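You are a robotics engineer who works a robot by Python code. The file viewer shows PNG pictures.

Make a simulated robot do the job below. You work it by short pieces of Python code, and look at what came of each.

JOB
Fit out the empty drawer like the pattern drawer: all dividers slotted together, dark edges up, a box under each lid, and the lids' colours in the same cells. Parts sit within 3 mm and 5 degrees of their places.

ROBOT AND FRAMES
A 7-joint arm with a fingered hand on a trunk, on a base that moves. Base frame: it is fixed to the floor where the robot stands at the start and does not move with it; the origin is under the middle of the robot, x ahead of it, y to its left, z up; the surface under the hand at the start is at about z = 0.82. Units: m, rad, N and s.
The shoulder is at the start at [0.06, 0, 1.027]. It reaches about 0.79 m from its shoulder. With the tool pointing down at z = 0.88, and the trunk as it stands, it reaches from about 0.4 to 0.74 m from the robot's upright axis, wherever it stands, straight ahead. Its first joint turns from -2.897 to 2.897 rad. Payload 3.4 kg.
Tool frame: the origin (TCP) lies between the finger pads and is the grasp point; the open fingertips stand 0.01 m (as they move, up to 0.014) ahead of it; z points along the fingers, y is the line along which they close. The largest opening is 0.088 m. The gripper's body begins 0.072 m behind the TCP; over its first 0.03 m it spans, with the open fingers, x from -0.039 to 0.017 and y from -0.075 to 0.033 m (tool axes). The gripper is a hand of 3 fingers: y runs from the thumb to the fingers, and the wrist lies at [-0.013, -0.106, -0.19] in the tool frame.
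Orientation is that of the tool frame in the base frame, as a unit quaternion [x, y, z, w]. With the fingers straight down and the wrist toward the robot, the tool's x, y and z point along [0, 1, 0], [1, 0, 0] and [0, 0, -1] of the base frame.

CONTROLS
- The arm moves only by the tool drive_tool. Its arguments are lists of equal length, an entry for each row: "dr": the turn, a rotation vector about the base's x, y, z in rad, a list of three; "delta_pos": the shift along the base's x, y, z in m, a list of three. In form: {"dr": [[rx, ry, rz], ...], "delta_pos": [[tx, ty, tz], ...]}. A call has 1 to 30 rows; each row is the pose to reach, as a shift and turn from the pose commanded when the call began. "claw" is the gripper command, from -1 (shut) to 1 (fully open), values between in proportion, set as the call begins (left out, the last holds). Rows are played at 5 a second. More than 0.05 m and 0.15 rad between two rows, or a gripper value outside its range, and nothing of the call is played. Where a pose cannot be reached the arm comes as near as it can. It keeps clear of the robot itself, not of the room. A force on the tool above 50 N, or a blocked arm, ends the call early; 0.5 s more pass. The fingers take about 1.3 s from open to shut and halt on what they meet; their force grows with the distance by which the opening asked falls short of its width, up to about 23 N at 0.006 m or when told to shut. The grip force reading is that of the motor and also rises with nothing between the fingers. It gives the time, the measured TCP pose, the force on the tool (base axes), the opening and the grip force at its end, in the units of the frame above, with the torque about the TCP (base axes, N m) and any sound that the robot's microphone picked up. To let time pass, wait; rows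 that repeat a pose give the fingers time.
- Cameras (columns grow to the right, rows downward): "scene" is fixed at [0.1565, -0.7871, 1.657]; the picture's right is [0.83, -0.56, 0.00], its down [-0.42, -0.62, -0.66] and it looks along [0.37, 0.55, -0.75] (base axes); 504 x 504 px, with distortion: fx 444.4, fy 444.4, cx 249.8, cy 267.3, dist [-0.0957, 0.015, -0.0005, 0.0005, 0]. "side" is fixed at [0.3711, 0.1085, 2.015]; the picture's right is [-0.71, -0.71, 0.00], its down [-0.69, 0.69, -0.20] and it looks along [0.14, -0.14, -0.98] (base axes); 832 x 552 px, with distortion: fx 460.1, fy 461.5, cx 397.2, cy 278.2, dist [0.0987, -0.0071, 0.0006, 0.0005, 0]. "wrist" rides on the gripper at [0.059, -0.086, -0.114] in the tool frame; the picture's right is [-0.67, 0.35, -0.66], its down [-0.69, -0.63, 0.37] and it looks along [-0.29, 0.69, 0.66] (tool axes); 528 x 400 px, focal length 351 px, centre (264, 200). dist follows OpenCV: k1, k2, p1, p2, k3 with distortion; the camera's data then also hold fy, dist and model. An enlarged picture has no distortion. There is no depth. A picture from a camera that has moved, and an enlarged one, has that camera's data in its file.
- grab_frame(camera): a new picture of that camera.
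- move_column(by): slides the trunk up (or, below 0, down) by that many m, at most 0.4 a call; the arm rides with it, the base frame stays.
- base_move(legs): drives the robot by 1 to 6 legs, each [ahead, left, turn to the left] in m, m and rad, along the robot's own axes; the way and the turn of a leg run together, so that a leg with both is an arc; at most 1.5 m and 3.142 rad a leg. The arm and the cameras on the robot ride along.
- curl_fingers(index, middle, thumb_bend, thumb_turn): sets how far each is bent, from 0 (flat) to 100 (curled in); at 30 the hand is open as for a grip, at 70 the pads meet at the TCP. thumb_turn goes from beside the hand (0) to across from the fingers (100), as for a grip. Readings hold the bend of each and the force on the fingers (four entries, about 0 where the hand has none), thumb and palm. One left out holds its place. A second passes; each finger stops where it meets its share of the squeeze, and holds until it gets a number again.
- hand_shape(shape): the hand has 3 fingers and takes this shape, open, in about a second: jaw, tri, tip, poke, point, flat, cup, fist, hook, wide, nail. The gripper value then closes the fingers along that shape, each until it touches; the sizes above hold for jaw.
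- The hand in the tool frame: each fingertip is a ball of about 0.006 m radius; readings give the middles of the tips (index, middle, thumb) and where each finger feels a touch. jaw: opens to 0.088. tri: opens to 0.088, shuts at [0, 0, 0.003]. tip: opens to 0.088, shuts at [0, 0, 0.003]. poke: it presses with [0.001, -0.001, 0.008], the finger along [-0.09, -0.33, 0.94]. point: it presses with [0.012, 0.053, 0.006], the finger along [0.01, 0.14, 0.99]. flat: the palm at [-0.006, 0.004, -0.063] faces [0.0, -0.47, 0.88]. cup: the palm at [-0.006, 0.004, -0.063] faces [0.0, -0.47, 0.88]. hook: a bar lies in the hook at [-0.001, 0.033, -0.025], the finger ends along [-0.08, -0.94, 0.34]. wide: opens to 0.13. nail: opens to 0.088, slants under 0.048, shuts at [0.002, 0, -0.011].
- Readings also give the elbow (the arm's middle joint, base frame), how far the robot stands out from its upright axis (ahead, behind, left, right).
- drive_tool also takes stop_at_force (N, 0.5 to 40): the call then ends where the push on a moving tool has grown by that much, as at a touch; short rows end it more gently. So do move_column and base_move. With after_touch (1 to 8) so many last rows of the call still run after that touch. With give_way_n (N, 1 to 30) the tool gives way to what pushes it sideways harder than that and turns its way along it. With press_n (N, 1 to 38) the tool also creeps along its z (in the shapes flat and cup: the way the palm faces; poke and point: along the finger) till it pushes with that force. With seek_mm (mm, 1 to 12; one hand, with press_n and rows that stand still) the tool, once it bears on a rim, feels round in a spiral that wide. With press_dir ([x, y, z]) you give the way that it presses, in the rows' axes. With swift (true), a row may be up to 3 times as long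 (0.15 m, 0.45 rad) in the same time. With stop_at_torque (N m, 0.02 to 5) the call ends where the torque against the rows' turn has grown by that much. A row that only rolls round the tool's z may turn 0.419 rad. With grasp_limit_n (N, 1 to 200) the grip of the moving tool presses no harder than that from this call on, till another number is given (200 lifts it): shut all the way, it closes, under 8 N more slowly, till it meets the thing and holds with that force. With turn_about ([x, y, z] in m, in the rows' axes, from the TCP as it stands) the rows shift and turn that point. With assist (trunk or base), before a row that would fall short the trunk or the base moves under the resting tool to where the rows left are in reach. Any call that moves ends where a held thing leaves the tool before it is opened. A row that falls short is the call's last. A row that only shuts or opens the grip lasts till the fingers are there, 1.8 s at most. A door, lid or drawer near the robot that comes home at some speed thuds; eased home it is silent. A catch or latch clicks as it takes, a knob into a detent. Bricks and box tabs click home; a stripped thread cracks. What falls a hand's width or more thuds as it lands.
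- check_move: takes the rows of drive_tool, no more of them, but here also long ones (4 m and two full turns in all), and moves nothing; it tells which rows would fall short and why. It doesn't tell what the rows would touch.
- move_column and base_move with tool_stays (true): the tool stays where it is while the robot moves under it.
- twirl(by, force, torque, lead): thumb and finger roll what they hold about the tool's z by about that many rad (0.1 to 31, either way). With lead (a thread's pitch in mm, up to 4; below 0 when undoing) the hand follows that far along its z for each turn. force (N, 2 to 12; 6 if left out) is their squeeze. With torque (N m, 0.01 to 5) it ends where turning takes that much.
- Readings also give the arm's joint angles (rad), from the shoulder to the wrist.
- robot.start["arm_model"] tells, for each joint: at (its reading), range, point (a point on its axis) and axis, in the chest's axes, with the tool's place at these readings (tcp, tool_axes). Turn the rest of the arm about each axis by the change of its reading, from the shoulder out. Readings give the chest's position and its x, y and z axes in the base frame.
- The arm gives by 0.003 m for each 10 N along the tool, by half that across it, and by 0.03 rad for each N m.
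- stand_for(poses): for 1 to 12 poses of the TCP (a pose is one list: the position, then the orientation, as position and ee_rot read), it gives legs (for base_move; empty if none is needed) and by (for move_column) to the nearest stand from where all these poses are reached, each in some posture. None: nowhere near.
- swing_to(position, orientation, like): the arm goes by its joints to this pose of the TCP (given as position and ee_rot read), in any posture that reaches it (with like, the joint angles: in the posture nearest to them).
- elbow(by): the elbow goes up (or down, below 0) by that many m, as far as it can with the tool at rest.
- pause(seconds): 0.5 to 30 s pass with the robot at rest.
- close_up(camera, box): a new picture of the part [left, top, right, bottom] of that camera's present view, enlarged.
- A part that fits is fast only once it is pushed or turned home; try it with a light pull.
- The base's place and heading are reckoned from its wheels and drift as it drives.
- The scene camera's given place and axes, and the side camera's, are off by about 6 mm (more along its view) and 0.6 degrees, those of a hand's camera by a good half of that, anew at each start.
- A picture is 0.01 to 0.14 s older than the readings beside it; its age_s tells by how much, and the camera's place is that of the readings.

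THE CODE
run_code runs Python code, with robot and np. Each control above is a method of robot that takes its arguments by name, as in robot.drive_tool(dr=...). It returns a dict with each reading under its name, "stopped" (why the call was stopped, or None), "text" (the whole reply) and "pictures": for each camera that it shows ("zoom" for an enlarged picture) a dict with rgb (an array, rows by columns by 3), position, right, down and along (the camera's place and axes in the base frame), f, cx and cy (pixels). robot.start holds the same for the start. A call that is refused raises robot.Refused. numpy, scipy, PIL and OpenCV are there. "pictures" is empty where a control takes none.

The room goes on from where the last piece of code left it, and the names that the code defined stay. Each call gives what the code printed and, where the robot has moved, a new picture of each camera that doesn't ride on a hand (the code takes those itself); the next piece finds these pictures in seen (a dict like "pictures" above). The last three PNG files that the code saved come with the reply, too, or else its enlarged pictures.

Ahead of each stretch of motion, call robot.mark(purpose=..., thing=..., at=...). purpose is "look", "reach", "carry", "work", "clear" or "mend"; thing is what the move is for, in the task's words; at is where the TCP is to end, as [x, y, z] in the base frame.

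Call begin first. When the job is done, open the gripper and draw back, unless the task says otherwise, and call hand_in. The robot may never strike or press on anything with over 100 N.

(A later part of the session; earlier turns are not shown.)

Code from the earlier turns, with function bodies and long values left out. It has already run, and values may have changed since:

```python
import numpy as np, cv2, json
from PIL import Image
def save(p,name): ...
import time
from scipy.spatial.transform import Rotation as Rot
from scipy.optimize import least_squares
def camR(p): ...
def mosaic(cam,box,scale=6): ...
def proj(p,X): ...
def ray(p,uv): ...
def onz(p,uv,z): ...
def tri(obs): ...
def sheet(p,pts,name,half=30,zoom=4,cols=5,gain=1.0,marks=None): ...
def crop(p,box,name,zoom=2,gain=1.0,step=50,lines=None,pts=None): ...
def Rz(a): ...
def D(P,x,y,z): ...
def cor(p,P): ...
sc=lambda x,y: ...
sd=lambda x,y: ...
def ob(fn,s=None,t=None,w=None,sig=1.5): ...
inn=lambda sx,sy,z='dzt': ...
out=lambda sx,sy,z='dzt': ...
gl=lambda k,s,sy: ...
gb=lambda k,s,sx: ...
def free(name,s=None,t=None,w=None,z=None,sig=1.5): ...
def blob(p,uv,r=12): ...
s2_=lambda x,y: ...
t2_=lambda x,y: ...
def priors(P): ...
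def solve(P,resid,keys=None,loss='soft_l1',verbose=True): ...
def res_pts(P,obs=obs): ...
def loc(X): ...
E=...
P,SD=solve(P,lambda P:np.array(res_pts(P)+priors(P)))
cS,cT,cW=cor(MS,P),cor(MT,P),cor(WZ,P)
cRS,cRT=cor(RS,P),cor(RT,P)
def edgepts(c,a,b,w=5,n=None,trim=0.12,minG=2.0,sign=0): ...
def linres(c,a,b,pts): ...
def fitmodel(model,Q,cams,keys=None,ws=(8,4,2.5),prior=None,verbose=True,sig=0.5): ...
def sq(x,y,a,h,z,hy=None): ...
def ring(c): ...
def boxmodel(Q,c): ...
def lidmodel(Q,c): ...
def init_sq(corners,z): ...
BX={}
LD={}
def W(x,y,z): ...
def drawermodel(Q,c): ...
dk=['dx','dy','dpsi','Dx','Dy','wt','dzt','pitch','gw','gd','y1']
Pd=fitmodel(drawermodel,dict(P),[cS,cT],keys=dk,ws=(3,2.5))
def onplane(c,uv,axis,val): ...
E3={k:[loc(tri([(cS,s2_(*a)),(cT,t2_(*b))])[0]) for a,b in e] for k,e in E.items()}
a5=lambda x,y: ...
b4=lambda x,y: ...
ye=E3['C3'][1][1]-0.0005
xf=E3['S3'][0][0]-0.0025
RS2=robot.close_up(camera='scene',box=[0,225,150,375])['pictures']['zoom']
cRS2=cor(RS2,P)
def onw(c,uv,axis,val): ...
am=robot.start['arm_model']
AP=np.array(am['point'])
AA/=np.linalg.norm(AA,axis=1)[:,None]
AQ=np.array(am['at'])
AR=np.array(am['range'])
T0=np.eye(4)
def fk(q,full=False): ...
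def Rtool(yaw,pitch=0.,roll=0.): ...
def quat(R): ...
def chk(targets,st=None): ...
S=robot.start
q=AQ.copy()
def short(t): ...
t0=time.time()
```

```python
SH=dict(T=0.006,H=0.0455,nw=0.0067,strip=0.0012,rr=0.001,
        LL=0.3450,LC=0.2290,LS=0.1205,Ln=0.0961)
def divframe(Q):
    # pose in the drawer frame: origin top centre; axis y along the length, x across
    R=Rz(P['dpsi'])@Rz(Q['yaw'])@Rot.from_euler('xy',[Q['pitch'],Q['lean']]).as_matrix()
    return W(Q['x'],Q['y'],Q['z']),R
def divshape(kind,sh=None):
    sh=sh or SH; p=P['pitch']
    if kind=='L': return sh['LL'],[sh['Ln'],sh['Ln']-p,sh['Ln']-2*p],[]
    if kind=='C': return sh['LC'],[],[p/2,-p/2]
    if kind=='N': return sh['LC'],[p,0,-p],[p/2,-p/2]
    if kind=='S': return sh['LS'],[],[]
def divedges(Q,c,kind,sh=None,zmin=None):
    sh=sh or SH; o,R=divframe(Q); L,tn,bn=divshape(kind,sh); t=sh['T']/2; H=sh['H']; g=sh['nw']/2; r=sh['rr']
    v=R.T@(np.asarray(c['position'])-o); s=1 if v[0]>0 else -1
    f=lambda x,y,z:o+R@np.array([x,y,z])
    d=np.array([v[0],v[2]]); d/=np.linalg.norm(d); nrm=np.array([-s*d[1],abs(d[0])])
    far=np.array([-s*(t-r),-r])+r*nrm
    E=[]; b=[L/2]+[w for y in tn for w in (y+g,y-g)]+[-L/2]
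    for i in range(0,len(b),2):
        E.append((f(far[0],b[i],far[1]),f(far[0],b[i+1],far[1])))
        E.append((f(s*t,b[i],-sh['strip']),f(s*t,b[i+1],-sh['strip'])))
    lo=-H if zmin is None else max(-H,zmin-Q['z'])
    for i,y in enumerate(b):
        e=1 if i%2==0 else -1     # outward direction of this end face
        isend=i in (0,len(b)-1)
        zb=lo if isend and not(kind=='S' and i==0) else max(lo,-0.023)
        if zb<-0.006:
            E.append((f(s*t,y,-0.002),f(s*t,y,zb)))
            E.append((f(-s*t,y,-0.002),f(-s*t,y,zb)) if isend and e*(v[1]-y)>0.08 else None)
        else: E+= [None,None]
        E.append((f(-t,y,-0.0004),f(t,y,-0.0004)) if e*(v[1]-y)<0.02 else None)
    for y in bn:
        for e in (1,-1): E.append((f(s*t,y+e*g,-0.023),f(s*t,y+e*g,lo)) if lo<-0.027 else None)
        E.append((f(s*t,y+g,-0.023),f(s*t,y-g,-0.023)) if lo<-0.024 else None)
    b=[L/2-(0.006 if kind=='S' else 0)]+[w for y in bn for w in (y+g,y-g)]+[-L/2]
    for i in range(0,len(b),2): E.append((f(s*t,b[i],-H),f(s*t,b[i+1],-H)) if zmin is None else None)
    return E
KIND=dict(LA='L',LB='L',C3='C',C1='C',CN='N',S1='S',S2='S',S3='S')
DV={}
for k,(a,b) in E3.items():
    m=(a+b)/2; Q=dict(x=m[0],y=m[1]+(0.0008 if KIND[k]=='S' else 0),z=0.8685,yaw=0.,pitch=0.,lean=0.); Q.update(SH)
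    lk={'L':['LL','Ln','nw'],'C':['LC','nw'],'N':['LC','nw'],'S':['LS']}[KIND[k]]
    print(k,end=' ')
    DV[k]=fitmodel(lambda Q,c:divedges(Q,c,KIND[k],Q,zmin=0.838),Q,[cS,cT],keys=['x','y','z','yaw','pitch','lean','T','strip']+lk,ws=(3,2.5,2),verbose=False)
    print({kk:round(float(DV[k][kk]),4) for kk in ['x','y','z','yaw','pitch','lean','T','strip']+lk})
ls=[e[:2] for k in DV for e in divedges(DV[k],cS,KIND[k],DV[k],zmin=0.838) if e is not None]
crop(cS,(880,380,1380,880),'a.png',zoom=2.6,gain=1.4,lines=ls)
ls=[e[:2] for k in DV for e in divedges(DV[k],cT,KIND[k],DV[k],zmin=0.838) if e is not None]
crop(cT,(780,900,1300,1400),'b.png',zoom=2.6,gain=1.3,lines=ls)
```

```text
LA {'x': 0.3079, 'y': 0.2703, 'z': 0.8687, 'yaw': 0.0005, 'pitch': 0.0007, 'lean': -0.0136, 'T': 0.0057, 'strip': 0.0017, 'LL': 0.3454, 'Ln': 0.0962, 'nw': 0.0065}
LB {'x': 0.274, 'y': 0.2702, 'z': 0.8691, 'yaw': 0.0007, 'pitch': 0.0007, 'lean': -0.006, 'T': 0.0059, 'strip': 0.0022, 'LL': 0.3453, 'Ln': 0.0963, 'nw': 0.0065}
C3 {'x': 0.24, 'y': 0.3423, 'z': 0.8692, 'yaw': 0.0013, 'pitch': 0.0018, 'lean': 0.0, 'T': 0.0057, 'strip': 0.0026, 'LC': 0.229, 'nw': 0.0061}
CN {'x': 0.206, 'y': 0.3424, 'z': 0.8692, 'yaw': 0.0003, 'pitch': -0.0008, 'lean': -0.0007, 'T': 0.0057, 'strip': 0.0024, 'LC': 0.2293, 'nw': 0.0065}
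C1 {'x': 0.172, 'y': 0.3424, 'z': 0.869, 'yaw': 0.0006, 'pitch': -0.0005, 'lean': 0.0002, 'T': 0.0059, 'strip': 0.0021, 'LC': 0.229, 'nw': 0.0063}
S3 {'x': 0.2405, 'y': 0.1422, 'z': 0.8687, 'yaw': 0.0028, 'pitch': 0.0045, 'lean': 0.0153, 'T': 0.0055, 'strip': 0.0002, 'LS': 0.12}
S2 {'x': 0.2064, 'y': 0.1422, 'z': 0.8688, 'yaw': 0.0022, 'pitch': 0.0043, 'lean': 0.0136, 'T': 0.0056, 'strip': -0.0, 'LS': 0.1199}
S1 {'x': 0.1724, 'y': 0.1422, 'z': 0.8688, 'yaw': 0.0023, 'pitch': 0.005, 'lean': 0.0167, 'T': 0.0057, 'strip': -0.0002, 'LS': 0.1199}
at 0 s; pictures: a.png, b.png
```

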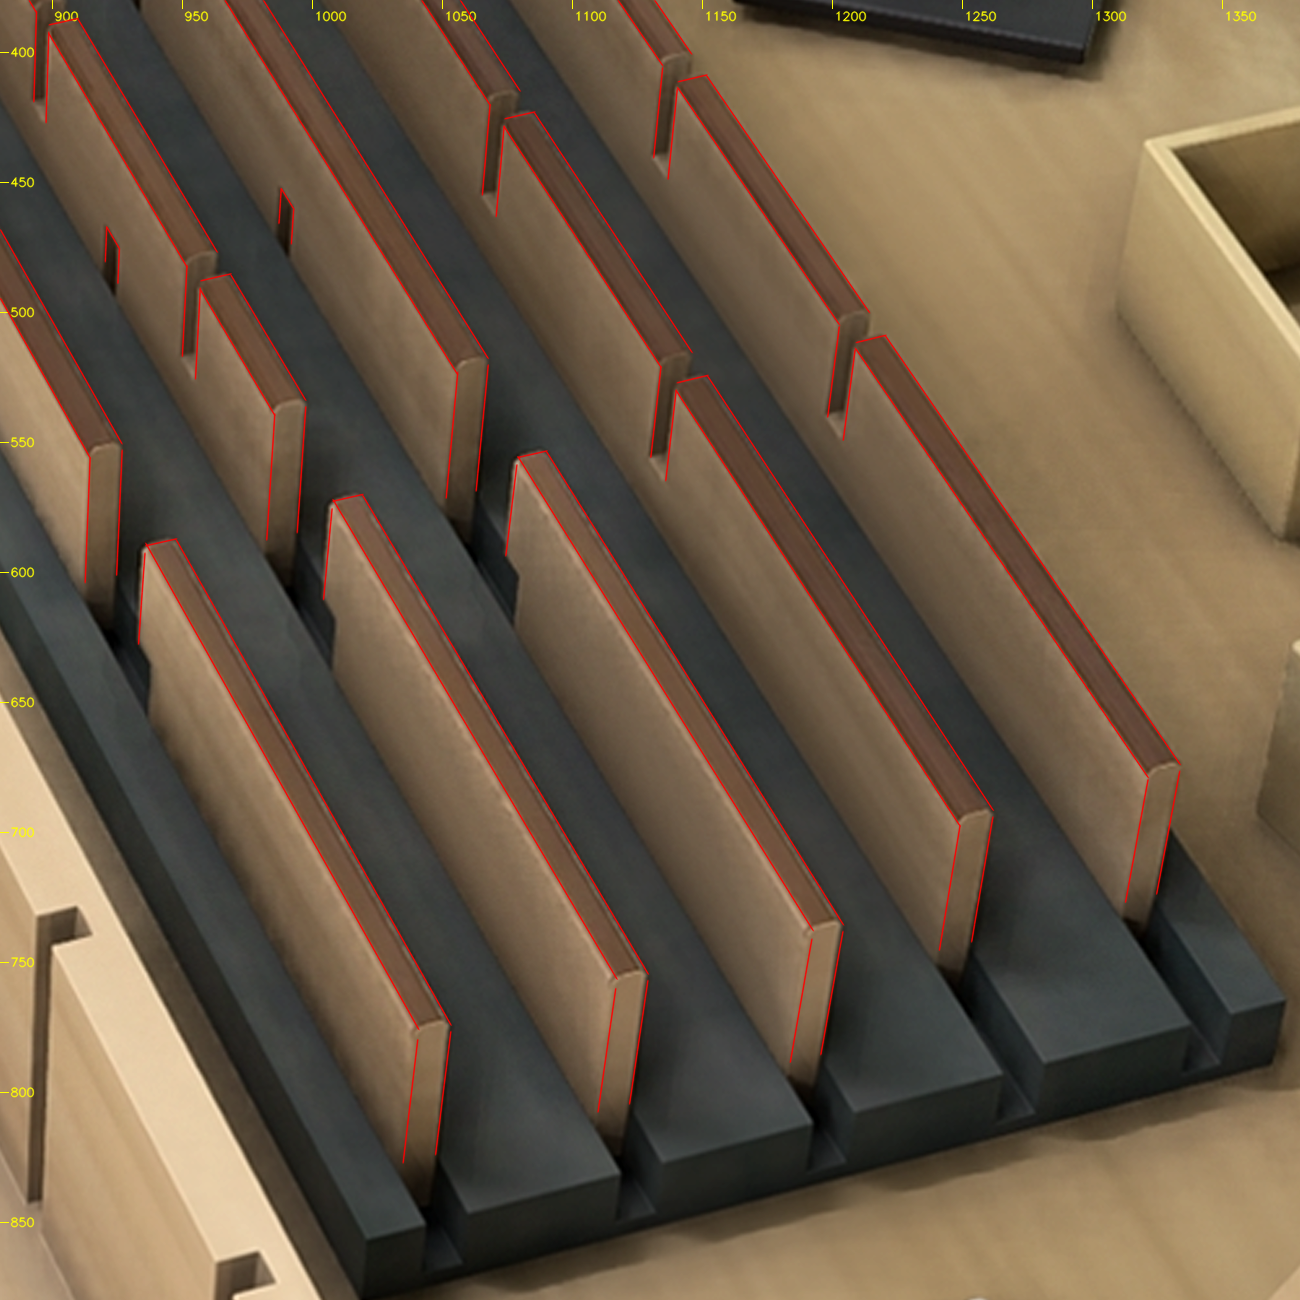

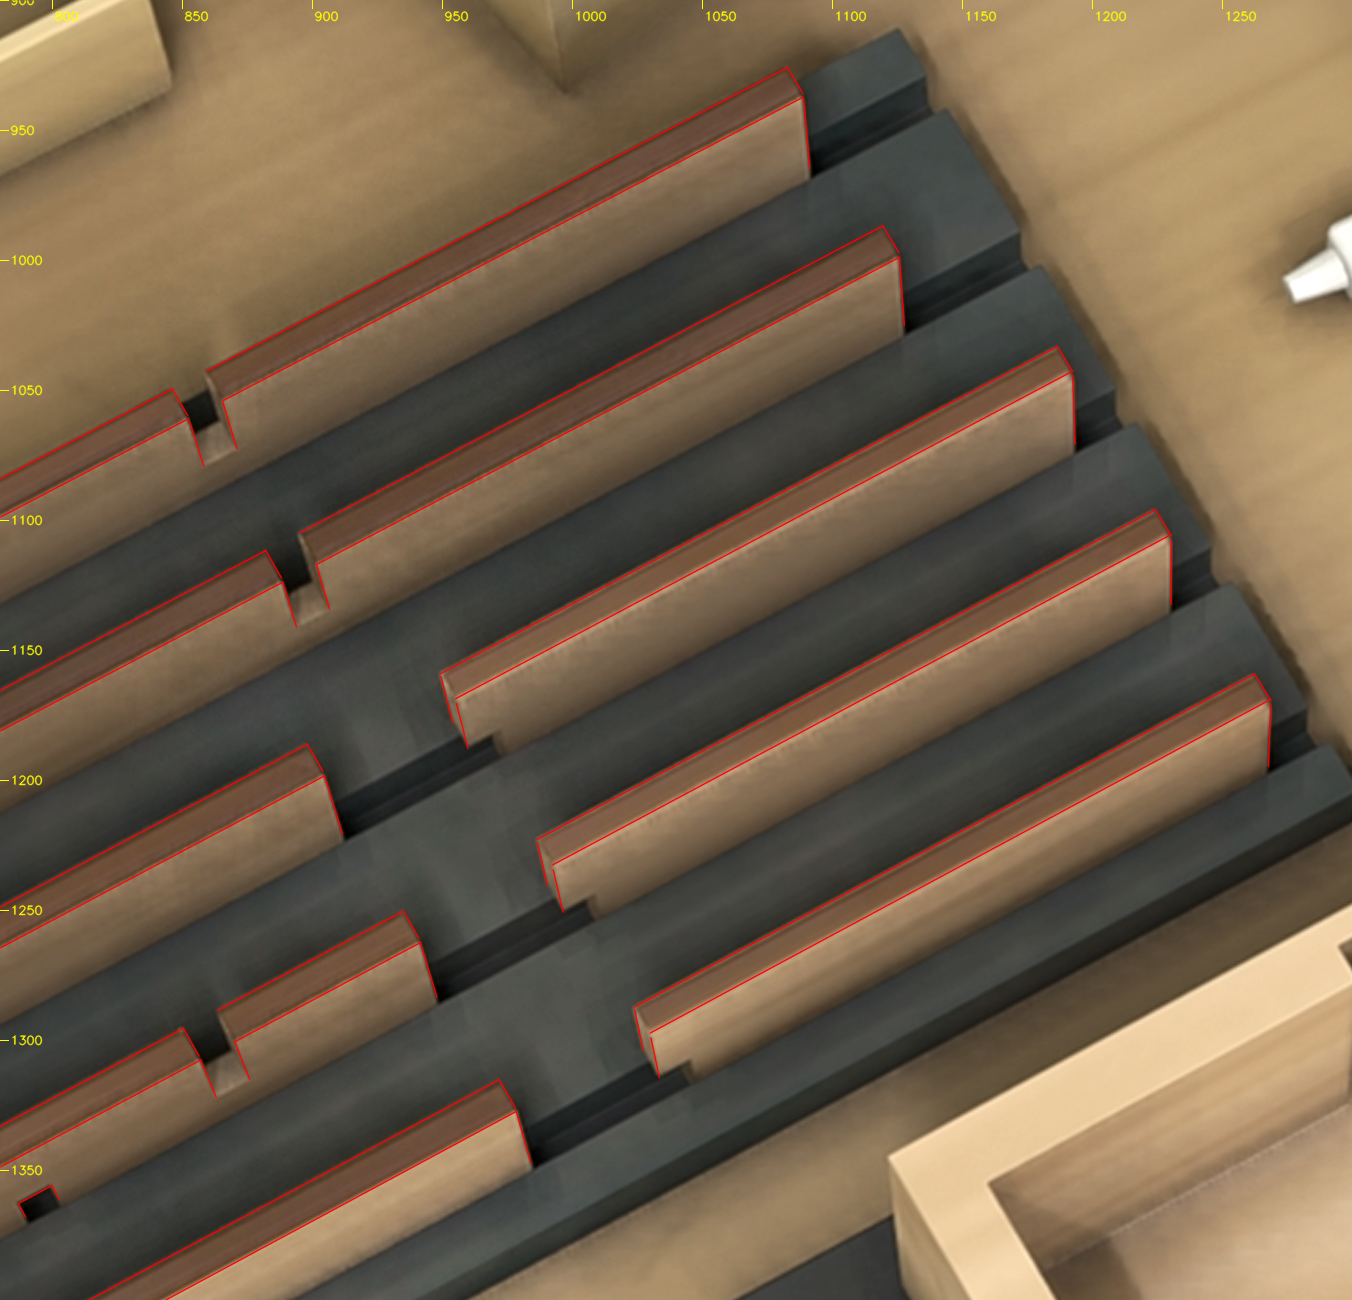

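```python
SH.update(T=0.0058,strip=0.0022,nw=0.0065,LL=0.3453,LC=0.2291,LS=0.1200,Ln=0.0962,H=0.046)
PSI=P['dpsi']
def RL(yaw,pitch=0.,roll=0.): return Rtool(PSI+yaw,pitch,roll)
def emul(targets,stand,dz=0.):
    """stand=(jx,jy,heading) in the drawer frame; targets in the world"""
    h=PSI+stand[2]; c=W(stand[0],stand[1],0)-Rz(h)@[0.0606,0,0]
    b=S['robot x, y, heading']; c0=np.array([S['chest position'][0],S['chest position'][1],0]); ax=S['chest axes'][0]; h0=np.arctan2(ax[1],ax[0])
    return [(c0+Rz(h0-h)@(np.asarray(p)-c)-[0,0,dz],Rz(h0-h)@R) for p,R in targets]
stA=(-0.335,0.21,0.)
def T_(x,y,z,yaw=0.): return (W(x,y,z),RL(yaw))
seqs={'LA':[T_(.308,.267,.93),T_(.308,.267,.86),T_(.308,.267,.95),T_(.038,0,.95),T_(.038,0,.865)],
'LB':[T_(.274,.267,.95),T_(-.038,0,.96),T_(-.038,0,.865)],
'Cm':[T_(.172,.342,.93),T_(.172,.342,.86),T_(.172,.342,.95),T_(0,.096,.96,-1.57),T_(0,.096,.865,-1.57),T_(0,-.056,.95,-1.57),T_(0,-.056,.865,-1.57)],
'Cp':[T_(.172,.342,.95),T_(0,.096,.96,1.57),T_(0,.096,.865,1.57),T_(0,-.056,.95,1.57),T_(0,-.056,.865,1.57)],
'S':[T_(.172,.142,.93),T_(.172,.142,.86),T_(.172,.142,.95),T_(-.076,-.113,.95),T_(-.076,-.113,.865)],
'R':[T_(.04,-.3,.93,-1.04),T_(.04,-.3,.85,-1.04),T_(.04,-.3,.95,-1.04),T_(-.076,.1,.95,-1.57),T_(-.076,.1,.88,-1.57)],
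'N':[T_(0,.48,.93,1.06),T_(0,.48,.85,1.06),T_(0,.48,.95,1.06),T_(.03,.134,.95,0),T_(.03,.134,.88,0)],
'W1':[T_(-.047,.335,.93,-1.03),T_(-.047,.335,.84,-1.03),T_(-.047,.335,.93,-1.03),T_(-.076,.134,.93,-1.57),T_(-.076,.134,.885,-1.57)]}
for k,s in seqs.items(): print(k,short(chk(emul(s,stA))))
def ik(p,R,q0,stand=None,dz=0.):
    if stand is not None:
        h=PSI+stand[2]; c=W(stand[0],stand[1],0)-Rz(h)@[0.0606,0,0]+[0,0,1.0274+dz]
        p=Rz(-h)@(p-c); R=Rz(-h)@R
    def f(q):
        T=fk(q); return np.r_[(T[:3,3]-p)*100,Rot.from_matrix(T[:3,:3]@R.T).as_rotvec()*30,0.1*(q[2]-0),0.02*(q-q0)]
    s=least_squares(f,q0,bounds=(AR[:,0],AR[:,1])); return s.x,np.abs(s.fun[:6]).max()
for k,s in seqs.items():
    q=AQ.copy()
    for p,R in s:
        q,e=ik(p,R,q,stA)
        if p[2]<0.9: print(k,loc(p).round(2),q.round(2),round(e,3))
```

```text
LA ok
LB ok
Cm ok
Cp ok
S ok
R ok
N ok
W1 ok
LA [0.31 0.27 0.86] [-0.09  1.01 -0.    0.95 -0.09  0.54  0.15] 0.0
LA [ 0.04 -0.    0.86] [ 0.7   0.32  0.01  2.09  1.12  0.44 -1.66] 0.0
LB [-0.04  0.    0.86] [ 0.86  0.16  0.    2.32  1.2   0.51 -1.9 ] 0.0
Cm [0.17 0.34 0.86] [-0.31  0.55 -0.03  1.76 -0.66  0.27  0.88] 0.0
Cm [0.   0.1  0.86] [ 0.02  0.25 -0.    2.2  -0.88  0.9   2.18] 0.0
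Cm [-0.   -0.06  0.86] [ 0.46  0.36 -0.    2.04 -1.    0.69  1.89] 0.0
Cp [0.   0.1  0.86] [ 0.56  0.51  0.    1.79  0.56  1.27 -2.42] 0.0
Cp [-0.   -0.06  0.86] [ 0.82  0.86 -0.    1.21  0.42  1.58 -2.5 ] 0.0
S [0.17 0.14 0.86] [ 0.22  0.52  0.03  1.8   0.53  0.21 -0.69] 0.0
S [-0.08 -0.11  0.86] [ 1.14  0.38  0.    2.    0.98  0.72 -1.89] 0.0
R [ 0.04 -0.3   0.85] [ 0.94  0.96 -0.01  1.08 -0.12  0.46  0.19] 0.0
R [-0.08  0.1   0.88] [ 0.02 -0.04  0.    2.5  -0.88  0.9   2.2 ] 0.0
N [0.   0.48 0.85] [-0.51  0.34  0.02  2.12  1.27  0.32 -1.69] 0.0
N [0.03 0.13 0.88] [ 0.33  0.05  0.    2.39  1.2   0.21 -1.45] 0.0
W1 [-0.05  0.34  0.84] [ 1.1  -1.47  1.59  2.27  0.99  1.06  0.96] 0.001
W1 [-0.08  0.13  0.88] [ 1.57 -1.47  1.39  2.49  0.95  1.09  0.74] 0.001
at 0 s; pictures: scene, side
```

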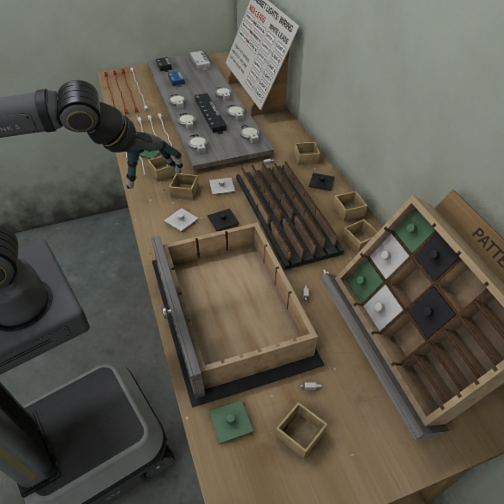

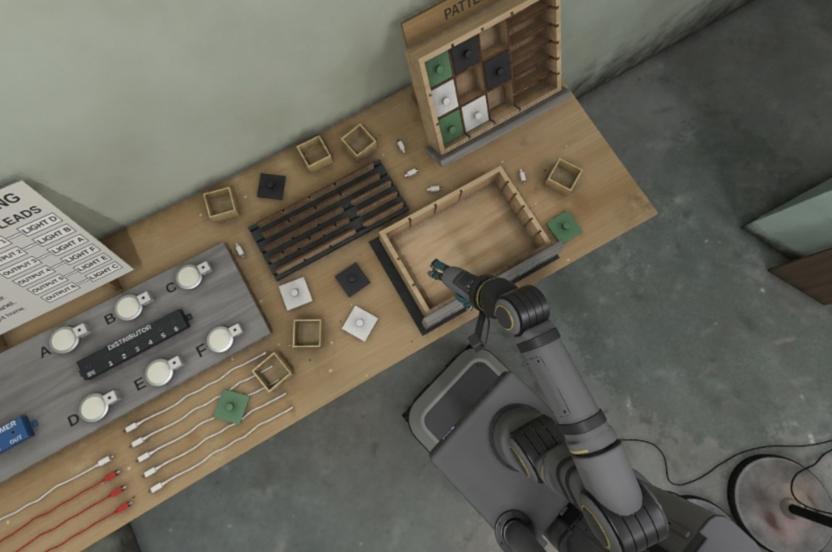

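```python
LOG=[]
def leg_to(stand,Tw=None):
    """leg from the present (true) base pose to a stand in the drawer frame"""
    ax=np.array(S['chest axes'][0]); c0=np.array(S['chest position'])
    if Tw is not None: c0=Tw[:3,:3]@c0+Tw[:3,3]; ax=Tw[:3,:3]@ax
    h0=np.arctan2(ax[1],ax[0]); h=PSI+stand[2]; c=W(stand[0],stand[1],0)-Rz(h)@[0.0606,0,0]
    d=(Rz(-h0)@(c-c0))[:2]; th=h-h0
    if abs(th)>1e-4:
        V=np.array([[np.sin(th),-(1-np.cos(th))],[1-np.cos(th),np.sin(th)]])/th; d=np.linalg.solve(V,d)
    return [float(d[0]),float(d[1]),float(th)]
leg=leg_to(stA); print(leg)
robot.mark(purpose='reach',thing='long divider',at=W(0.308,0.267,0.86).tolist())
S=robot.base_move(legs=[leg]); print(S['text'])
```

```text
[0.14225301966990622, 0.07424212846231204, -0.26685311724145766]
time_s: 1.7
position: [0.5169, -0.1324, 1.1253]
ee_rot: [0.794, 0.608, 0.0, 0.001]
contact_force: [0.5, -0.3, 0.0]
wrist_torque: [0.01, 0.02, 0.01]
opening: 0.0875
grasp_force: 0.0
shape: jaw
bend: [30.0, 30.0, 30.0, 97.0]
finger forces: [0.1, 0.0, 0.1, 0.0, 0.0, 0.1]
fingertips: [[0.0052, 0.0491, 0.0019], [-0.0088, 0.0506, 0.003], [-0.0007, -0.0504, 0.0007]]
joint angles: [0.279, -0.335, -0.082, 1.913, 0.232, 0.962, -0.442]
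elbow: [0.1603, 0.0649, 1.2837]
trunk travel left (down, up): [-0.5, 0.09]
robot x, y, heading: [0.151, 0.0553, -0.268]
stands out: [0.468, 0.273, 0.266, 0.267]
chest position: [0.1479, 0.0553, 1.0277]
chest axes: [[0.9656, -0.2602, 0.0005], [0.2602, 0.9656, -0.0005], [-0.0004, 0.0006, 1.0]]
at 2 s; pictures: scene, side
```

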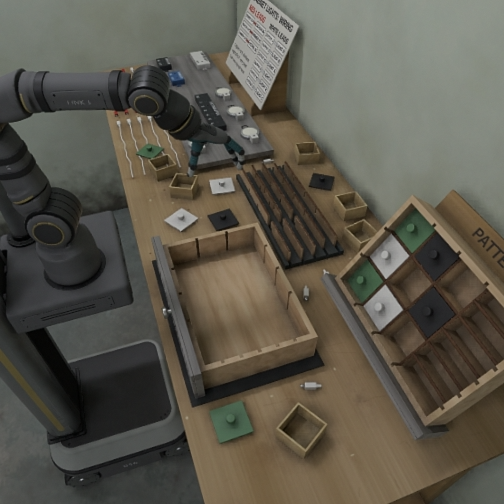

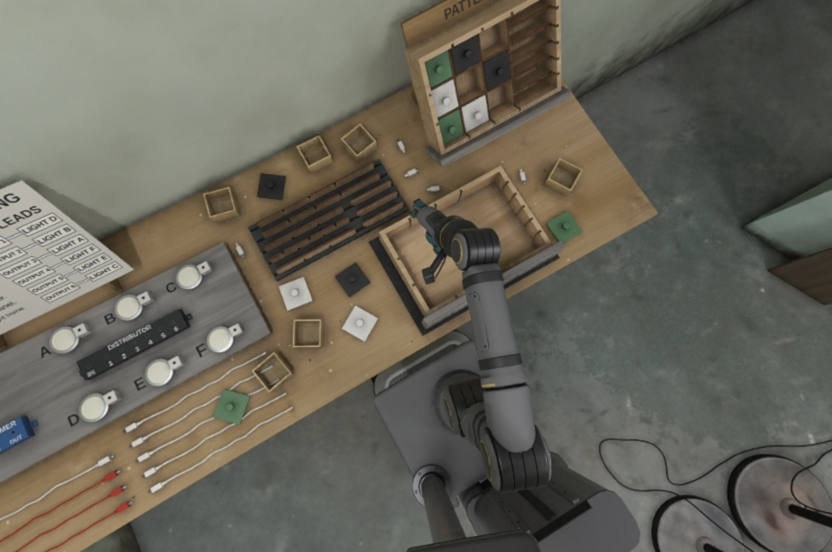

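```python
def zoompic(cam,box):
    z=robot.close_up(camera=cam,box=[int(v) for v in box])['pictures']['zoom']; z['cam']=cam; return z
def wristpics():
    return [zoompic('wrist',b) for b in ([0,0,264,200],[264,0,528,200],[0,200,264,400],[264,200,528,400])]
def mkT(v,about=None):
    T=np.eye(4); T[:3,:3]=Rot.from_rotvec(v[3:6]).as_matrix(); T[:3,3]=v[:3]
    if about is not None: T[:3,3]+=about-T[:3,:3]@about
    return T
def movecam(c,T):
    q=dict(c); q['position']=T[:3,:3]@c['position']+T[:3,3]; q['R']=c['R']@T[:3,:3].T; return q
ONTABLE=dict(BX=set(BX),LD=set(LD),DV=set(DV))
def worldedges(c,divs=True):
    E=drawermodel(P,c)
    for k in ONTABLE['BX']: E+=boxmodel(BX[k],c)
    for k in ONTABLE['LD']: E+=lidmodel(LD[k],c)
    if divs:
        for k in ONTABLE['DV']: E+=[e for e in divedges(DV[k],c,KIND[k],zmin=0.852) if e is not None]
    return [e for e in E if min((np.array(e[:2])-c['position'])@c['R'][2])>0.05]
def locate(pics,Tw0,about,ws=(14,7,4,2.5),edges=None,dof=6,verbose=True):
    cs=[cor(p,P) for p in pics]; v=np.zeros(6)
    E=edges or worldedges(movecam(cs[0],Tw0))
    for w in ws:
        T=mkT(v,about)@Tw0; data=[]
        for ci,c in enumerate(cs):
            c2=movecam(c,T); A=[];B=[];U=[]
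            for e in E:
                for u in edgepts(c2,e[0],e[1],w=w): A.append(e[0]);B.append(e[1]);U.append(u)
            if len(U): data.append((ci,np.array(A),np.array(B),np.array(U)))
        def res(v):
            T=mkT(v,about)@Tw0; r=[]
            for ci,A,B,U in data:
                c2=movecam(cs[ci],T); a=proj(c2,A); t=proj(c2,B)-a; t/=np.linalg.norm(t,axis=1)[:,None]
                r.append((U-a)[:,1]*t[:,0]-(U-a)[:,0]*t[:,1])
            return np.concatenate(r+[v[:3]/0.01,v[3:]/0.02])
        s=least_squares(res,v,x_scale=0.001,loss='cauchy',f_scale=max(0.6,w/4)); v=s.x
    r=s.fun
    if verbose: print('locate n',len(r),'med',np.median(np.abs(r)).round(2),'inl',(np.abs(r)<1).mean().round(2),'d mm/mrad',(v*1000).round(2))
    return mkT(v,about)@Tw0
def showtiles(cs,lines,name,gain=1.4,cols=2,zoom=1.0,pts=None):
    ims=[]
    for c in cs:
        h,w=c['rgb'].shape[:2]; crop(c,(0,0,w,h),'_t.png',zoom=zoom,gain=gain,step=0,lines=lines(c) if callable(lines) else lines,pts=pts); ims.append(np.array(Image.open('_t.png')))
    import os; os.remove('_t.png')
    H=max(i.shape[0] for i in ims); Wd=max(i.shape[1] for i in ims)
    ims=[np.pad(i,((0,H-i.shape[0]),(0,Wd-i.shape[1]),(0,0))) for i in ims]
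    while len(ims)%cols: ims.append(np.zeros_like(ims[0]))
    Image.fromarray(np.vstack([np.hstack(ims[i:i+cols]) for i in range(0,len(ims),cols)])).save(name)
def tilesat(cam,Xs,scale=6,shift=(0,0)):
    base=dict(robot.start['pictures'][cam]); base['cam']=cam; c=cor(base,P); H,Wd=base['rgb'].shape[:2]; tw,th=Wd/scale,H/scale; out=[]
    for X in Xs:
        u,v=proj(c,X)+shift; l=np.clip(u-tw/2,0,Wd-tw); t=np.clip(v-th/2,0,H-th)
        out.append(cor(zoompic(cam,[l,t,l+tw,t+th]),P))
    return out
Tw=np.eye(4)
def pose(st=None):
    st=st or S
    return Tw[:3,:3]@np.array(st['position'])+Tw[:3,3], Tw[:3,:3]@Rot.from_quat(st['ee_rot']).as_matrix()
def tipsw(st=None):
    st=st or S; p,R=pose(st); return p+np.array(st['fingertips'])@R.T
wp=wristpics(); WP=[(wp,dict(S))]
Tw=locate(wp,np.eye(4),np.array(S['position']))
cs=[movecam(cor(p,P),Tw) for p in wp]
showtiles(cs,lambda c:[e[:2] for e in worldedges(c)],'a.png',zoom=1.3,pts=tipsw())
fx=tilesat('scene',[pose()[0]])+tilesat('side',[pose()[0]])
showtiles(fx,None,'b.png',pts=tipsw(),zoom=1.2)
print(S['position'],S['ee_rot'],loc(pose()[0]))
```

```text
locate n 450 med 0.24 inl 0.96 d mm/mrad [ 2.08  0.32  0.44 -2.91  1.96 -1.86]
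[0.5169, -0.1324, 1.1253] [0.794, 0.608, 0.0, 0.001] [0.0093 0.1275 1.1257]
at 2 s; pictures: a.png, b.png
```

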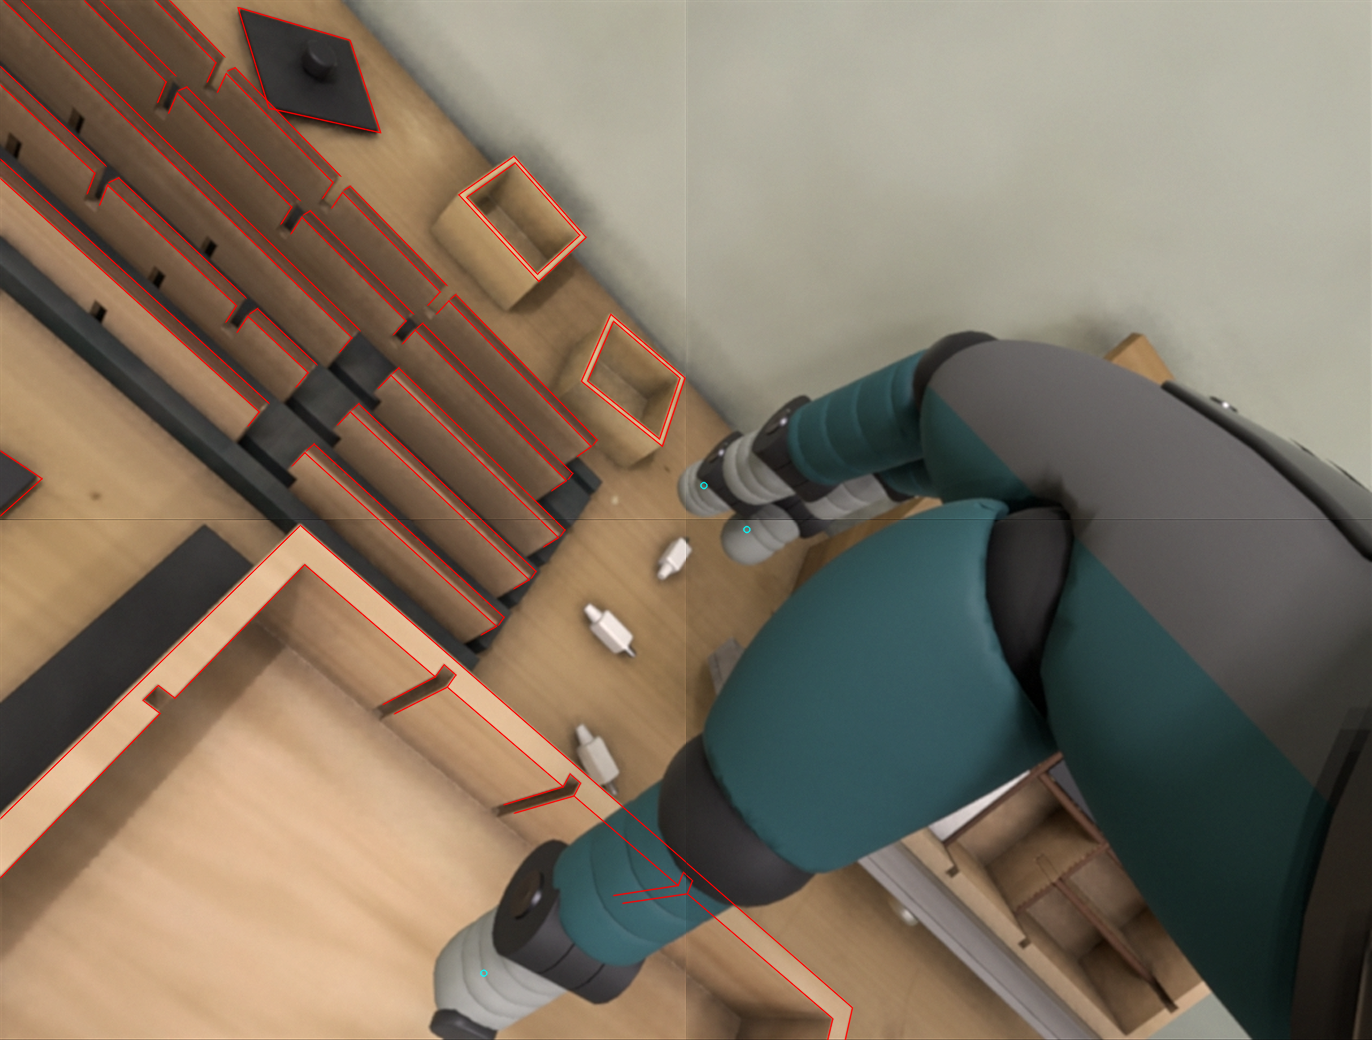

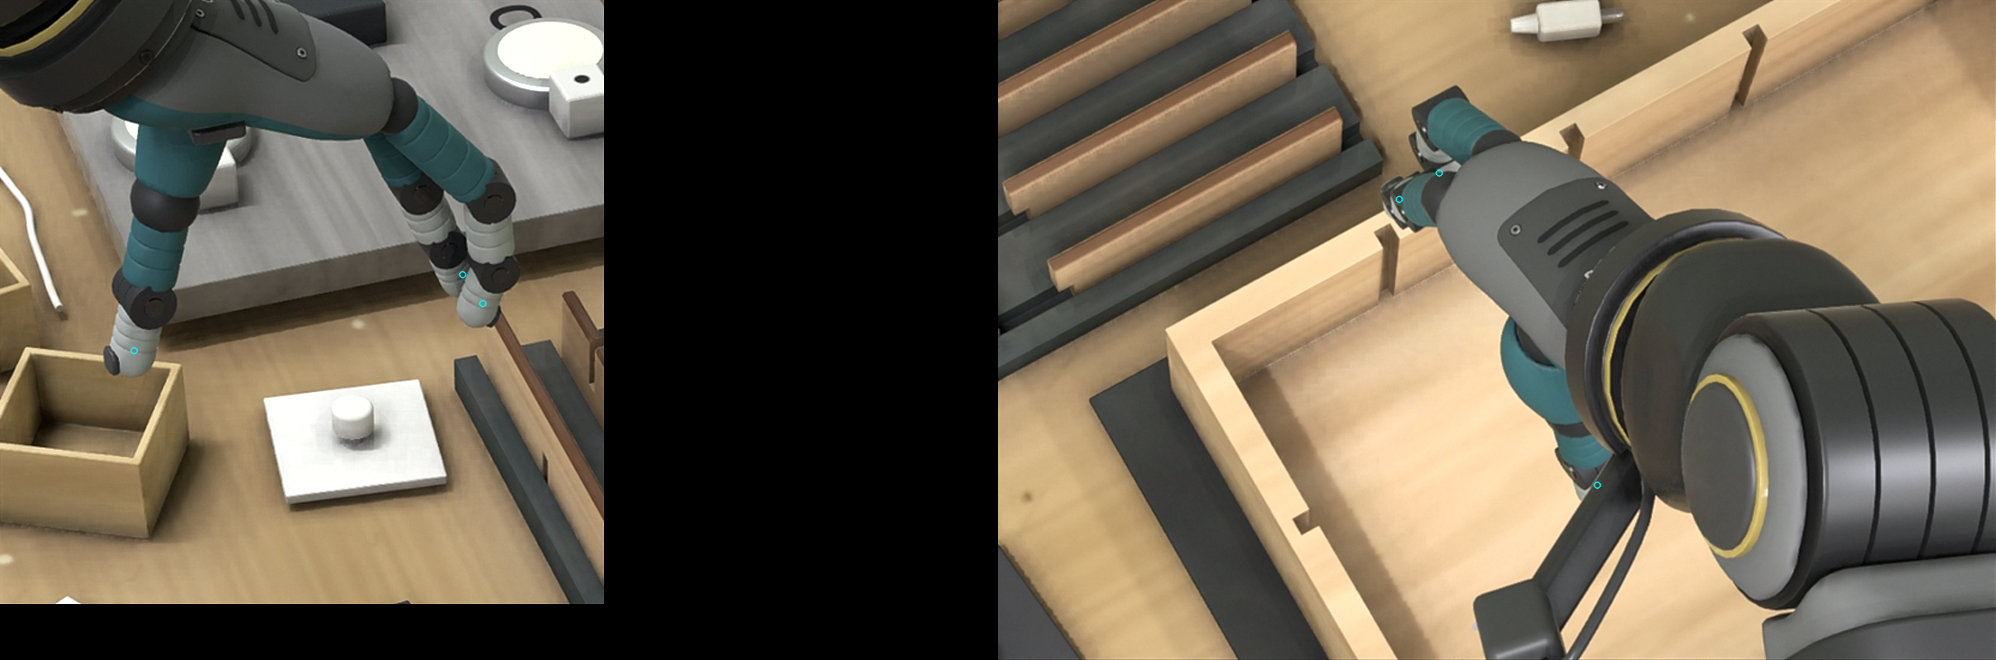

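```python
from scipy.spatial.transform import Slerp
Tw=mkT(np.array([0.0021,0.0003,0.0002,0,0,-0.0019]),np.array(S['position']))
def plan(p0,R0,wps,v=0.20,w=0.65,blend=0.04,acc=0.45,vend=0.0):
    """wps: list of (p,R); rounded polyline, smooth speed; gives poses at 5 Hz"""
    Ps=[np.array(p0)]+[np.array(p) for p,R in wps]; Rs=Rot.from_matrix([R0]+[R for p,R in wps])
    rv=[np.zeros(3)]+[(Rs[i]*Rs[0].inv()).as_rotvec() for i in range(1,len(Ps))]
    for i in range(1,len(rv)):
        n=np.linalg.norm(rv[i])
        if n>1e-6:
            alt=rv[i]*(1-2*np.pi/n)
            if np.linalg.norm(alt-rv[i-1])<np.linalg.norm(rv[i]-rv[i-1]): rv[i]=alt
    k=v/w; X=np.array([np.r_[p,r*k] for p,r in zip(Ps,rv)])
    nrm=lambda d:np.maximum(np.linalg.norm(d[...,:3],axis=-1),np.linalg.norm(d[...,3:],axis=-1))
    pts=[X[0]]
    for i in range(1,len(X)-1):
        a,b=X[i-1]-X[i],X[i+1]-X[i]; la,lb=nrm(a),nrm(b)
        bl=blend[i-1] if isinstance(blend,(list,tuple)) else blend
        A=X[i]+a*min(bl/max(la,1e-9),0.5 if i>1 else 0.9); B=X[i]+b*min(bl/max(lb,1e-9),0.5 if i<len(X)-2 else 0.9)
        for t in np.linspace(0,1,16): pts.append((1-t)**2*A+2*t*(1-t)*X[i]+t*t*B)
    pts.append(X[-1]); pts=np.array(pts); s=np.r_[0,np.cumsum(nrm(np.diff(pts,axis=0)))]; L=s[-1]
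    if L<1e-7: return [(Ps[-1],Rs[-1].as_matrix())]
    ss=np.linspace(0,L,400); vv=np.minimum(v,np.minimum(np.sqrt(2*acc*ss+1e-6),np.sqrt(2*acc*0.6*(L-ss)+vend**2+1e-6)))
    tt=np.r_[0,np.cumsum(np.diff(ss)/(0.5*(vv[1:]+vv[:-1])))]; n=max(1,int(np.ceil(tt[-1]/0.2)))
    si=np.interp(np.arange(1,n+1)/n*tt[-1],tt,ss)
    Y=np.stack([np.interp(si,s,pts[:,j]) for j in range(6)],1)
    return [(y[:3],(Rot.from_rotvec(y[3:]/k)*Rs[0]).as_matrix()) for y in Y]
def rows_of(p0,R0,poses):
    A=Tw[:3,:3].T
    return dict(dr=[(A@Rot.from_matrix(R@R0.T).as_rotvec()).tolist() for p,R in poses],delta_pos=[(A@(p-p0)).tolist() for p,R in poses])
def brief(st=None):
    st=st or S; p,R=pose(st); e=Rot.from_matrix(Rz(-PSI)@R@Rtool(0).T).as_euler('xyz')
    extra=[l for l in st['text'].split('\n') if any(w in l.lower() for w in ('sound','short','touch','stopped','mean'))]
    print('t',st['time_s'],'tcp',loc(p).round(4),'rpy',e.round(4),'F',st['contact_force'],'M',st['wrist_torque'],'open',st['opening'],'grip',st['grasp_force'],'q',st['joint angles'],'trunk',st['trunk travel left (down, up)'],'| stop:',st['stopped'],extra)
def claw(o): return float(np.clip(o/0.088*2-1,-1,1))
def play(poses,cur,check=True,**kw):
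    global S
    p0,R0=cur
    while poses:
        part,poses=poses[:30],poses[30:]
        rows=rows_of(p0,R0,part)
        if check:
            c=robot.check_move(**rows)['text']
            if not c.startswith('every'): raise RuntimeError(c)
        S=robot.drive_tool(**rows,**kw); LOG.append({k:v for k,v in S.items() if k!='pictures'})
        if S['stopped']: break
        p0,R0=part[-1]
    brief(); return S
def go(wps,cur=None,v=0.20,w=0.65,blend=0.04,hold=0,acc=0.45,check=True,**kw):
    cur=cur or pose(); ps=plan(cur[0],cur[1],wps,v=v,w=w,blend=blend,acc=acc); ps+= [ps[-1]]*hold
    return play(ps,cur,check=check,**kw)
def mark(purpose,thing,p): robot.mark(purpose=purpose,thing=thing,at=[float(x) for x in Tw[:3,:3].T@(np.asarray(p)-Tw[:3,3])])
gy=DV['LA']['y']-0.001
mark('reach','long divider',W(0.3079,gy,0.862))
go([T_(0.30,gy,0.94),T_(0.3079,gy,0.887)],claw=claw(0.018))
print(S['fingertips'])
wp=wristpics(); WP.append((wp,dict(S)))
T2=locate(wp,Tw,pose()[0],ws=(8,4,2.5))
cs=[movecam(cor(p,P),T2) for p in wp]
showtiles(cs,lambda c:[e[:2] for e in worldedges(c)],'a.png',zoom=1.3,pts=tipsw())
fx=tilesat('scene',[pose()[0]+[0,0,0.02]])+tilesat('side',[pose()[0]])
showtiles(fx,None,'b.png',pts=tipsw(),zoom=1.4,cols=1)
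```

```text
t 5.7 tcp [0.3097 0.2682 0.8874] rpy [-0.0016  0.0012  0.0027] F [-1.1, 0.6, 0.7] M [0.03, -0.01, 0.02] open 0.0168 grip 0.0 q [-0.063, 0.977, 0.035, 0.918, -0.131, 0.606, 0.155] trunk [-0.5, 0.09] | stop: None []
[[0.0043, 0.014, 0.0041], [-0.0093, 0.0152, 0.0033], [0.0002, -0.0165, 0.0031]]
locate n 165 med 0.35 inl 0.86 d mm/mrad [-1.06  1.05 -2.03 -0.27  2.71 -0.41]
at 6 s; pictures: scene, side, a.png, b.png
```

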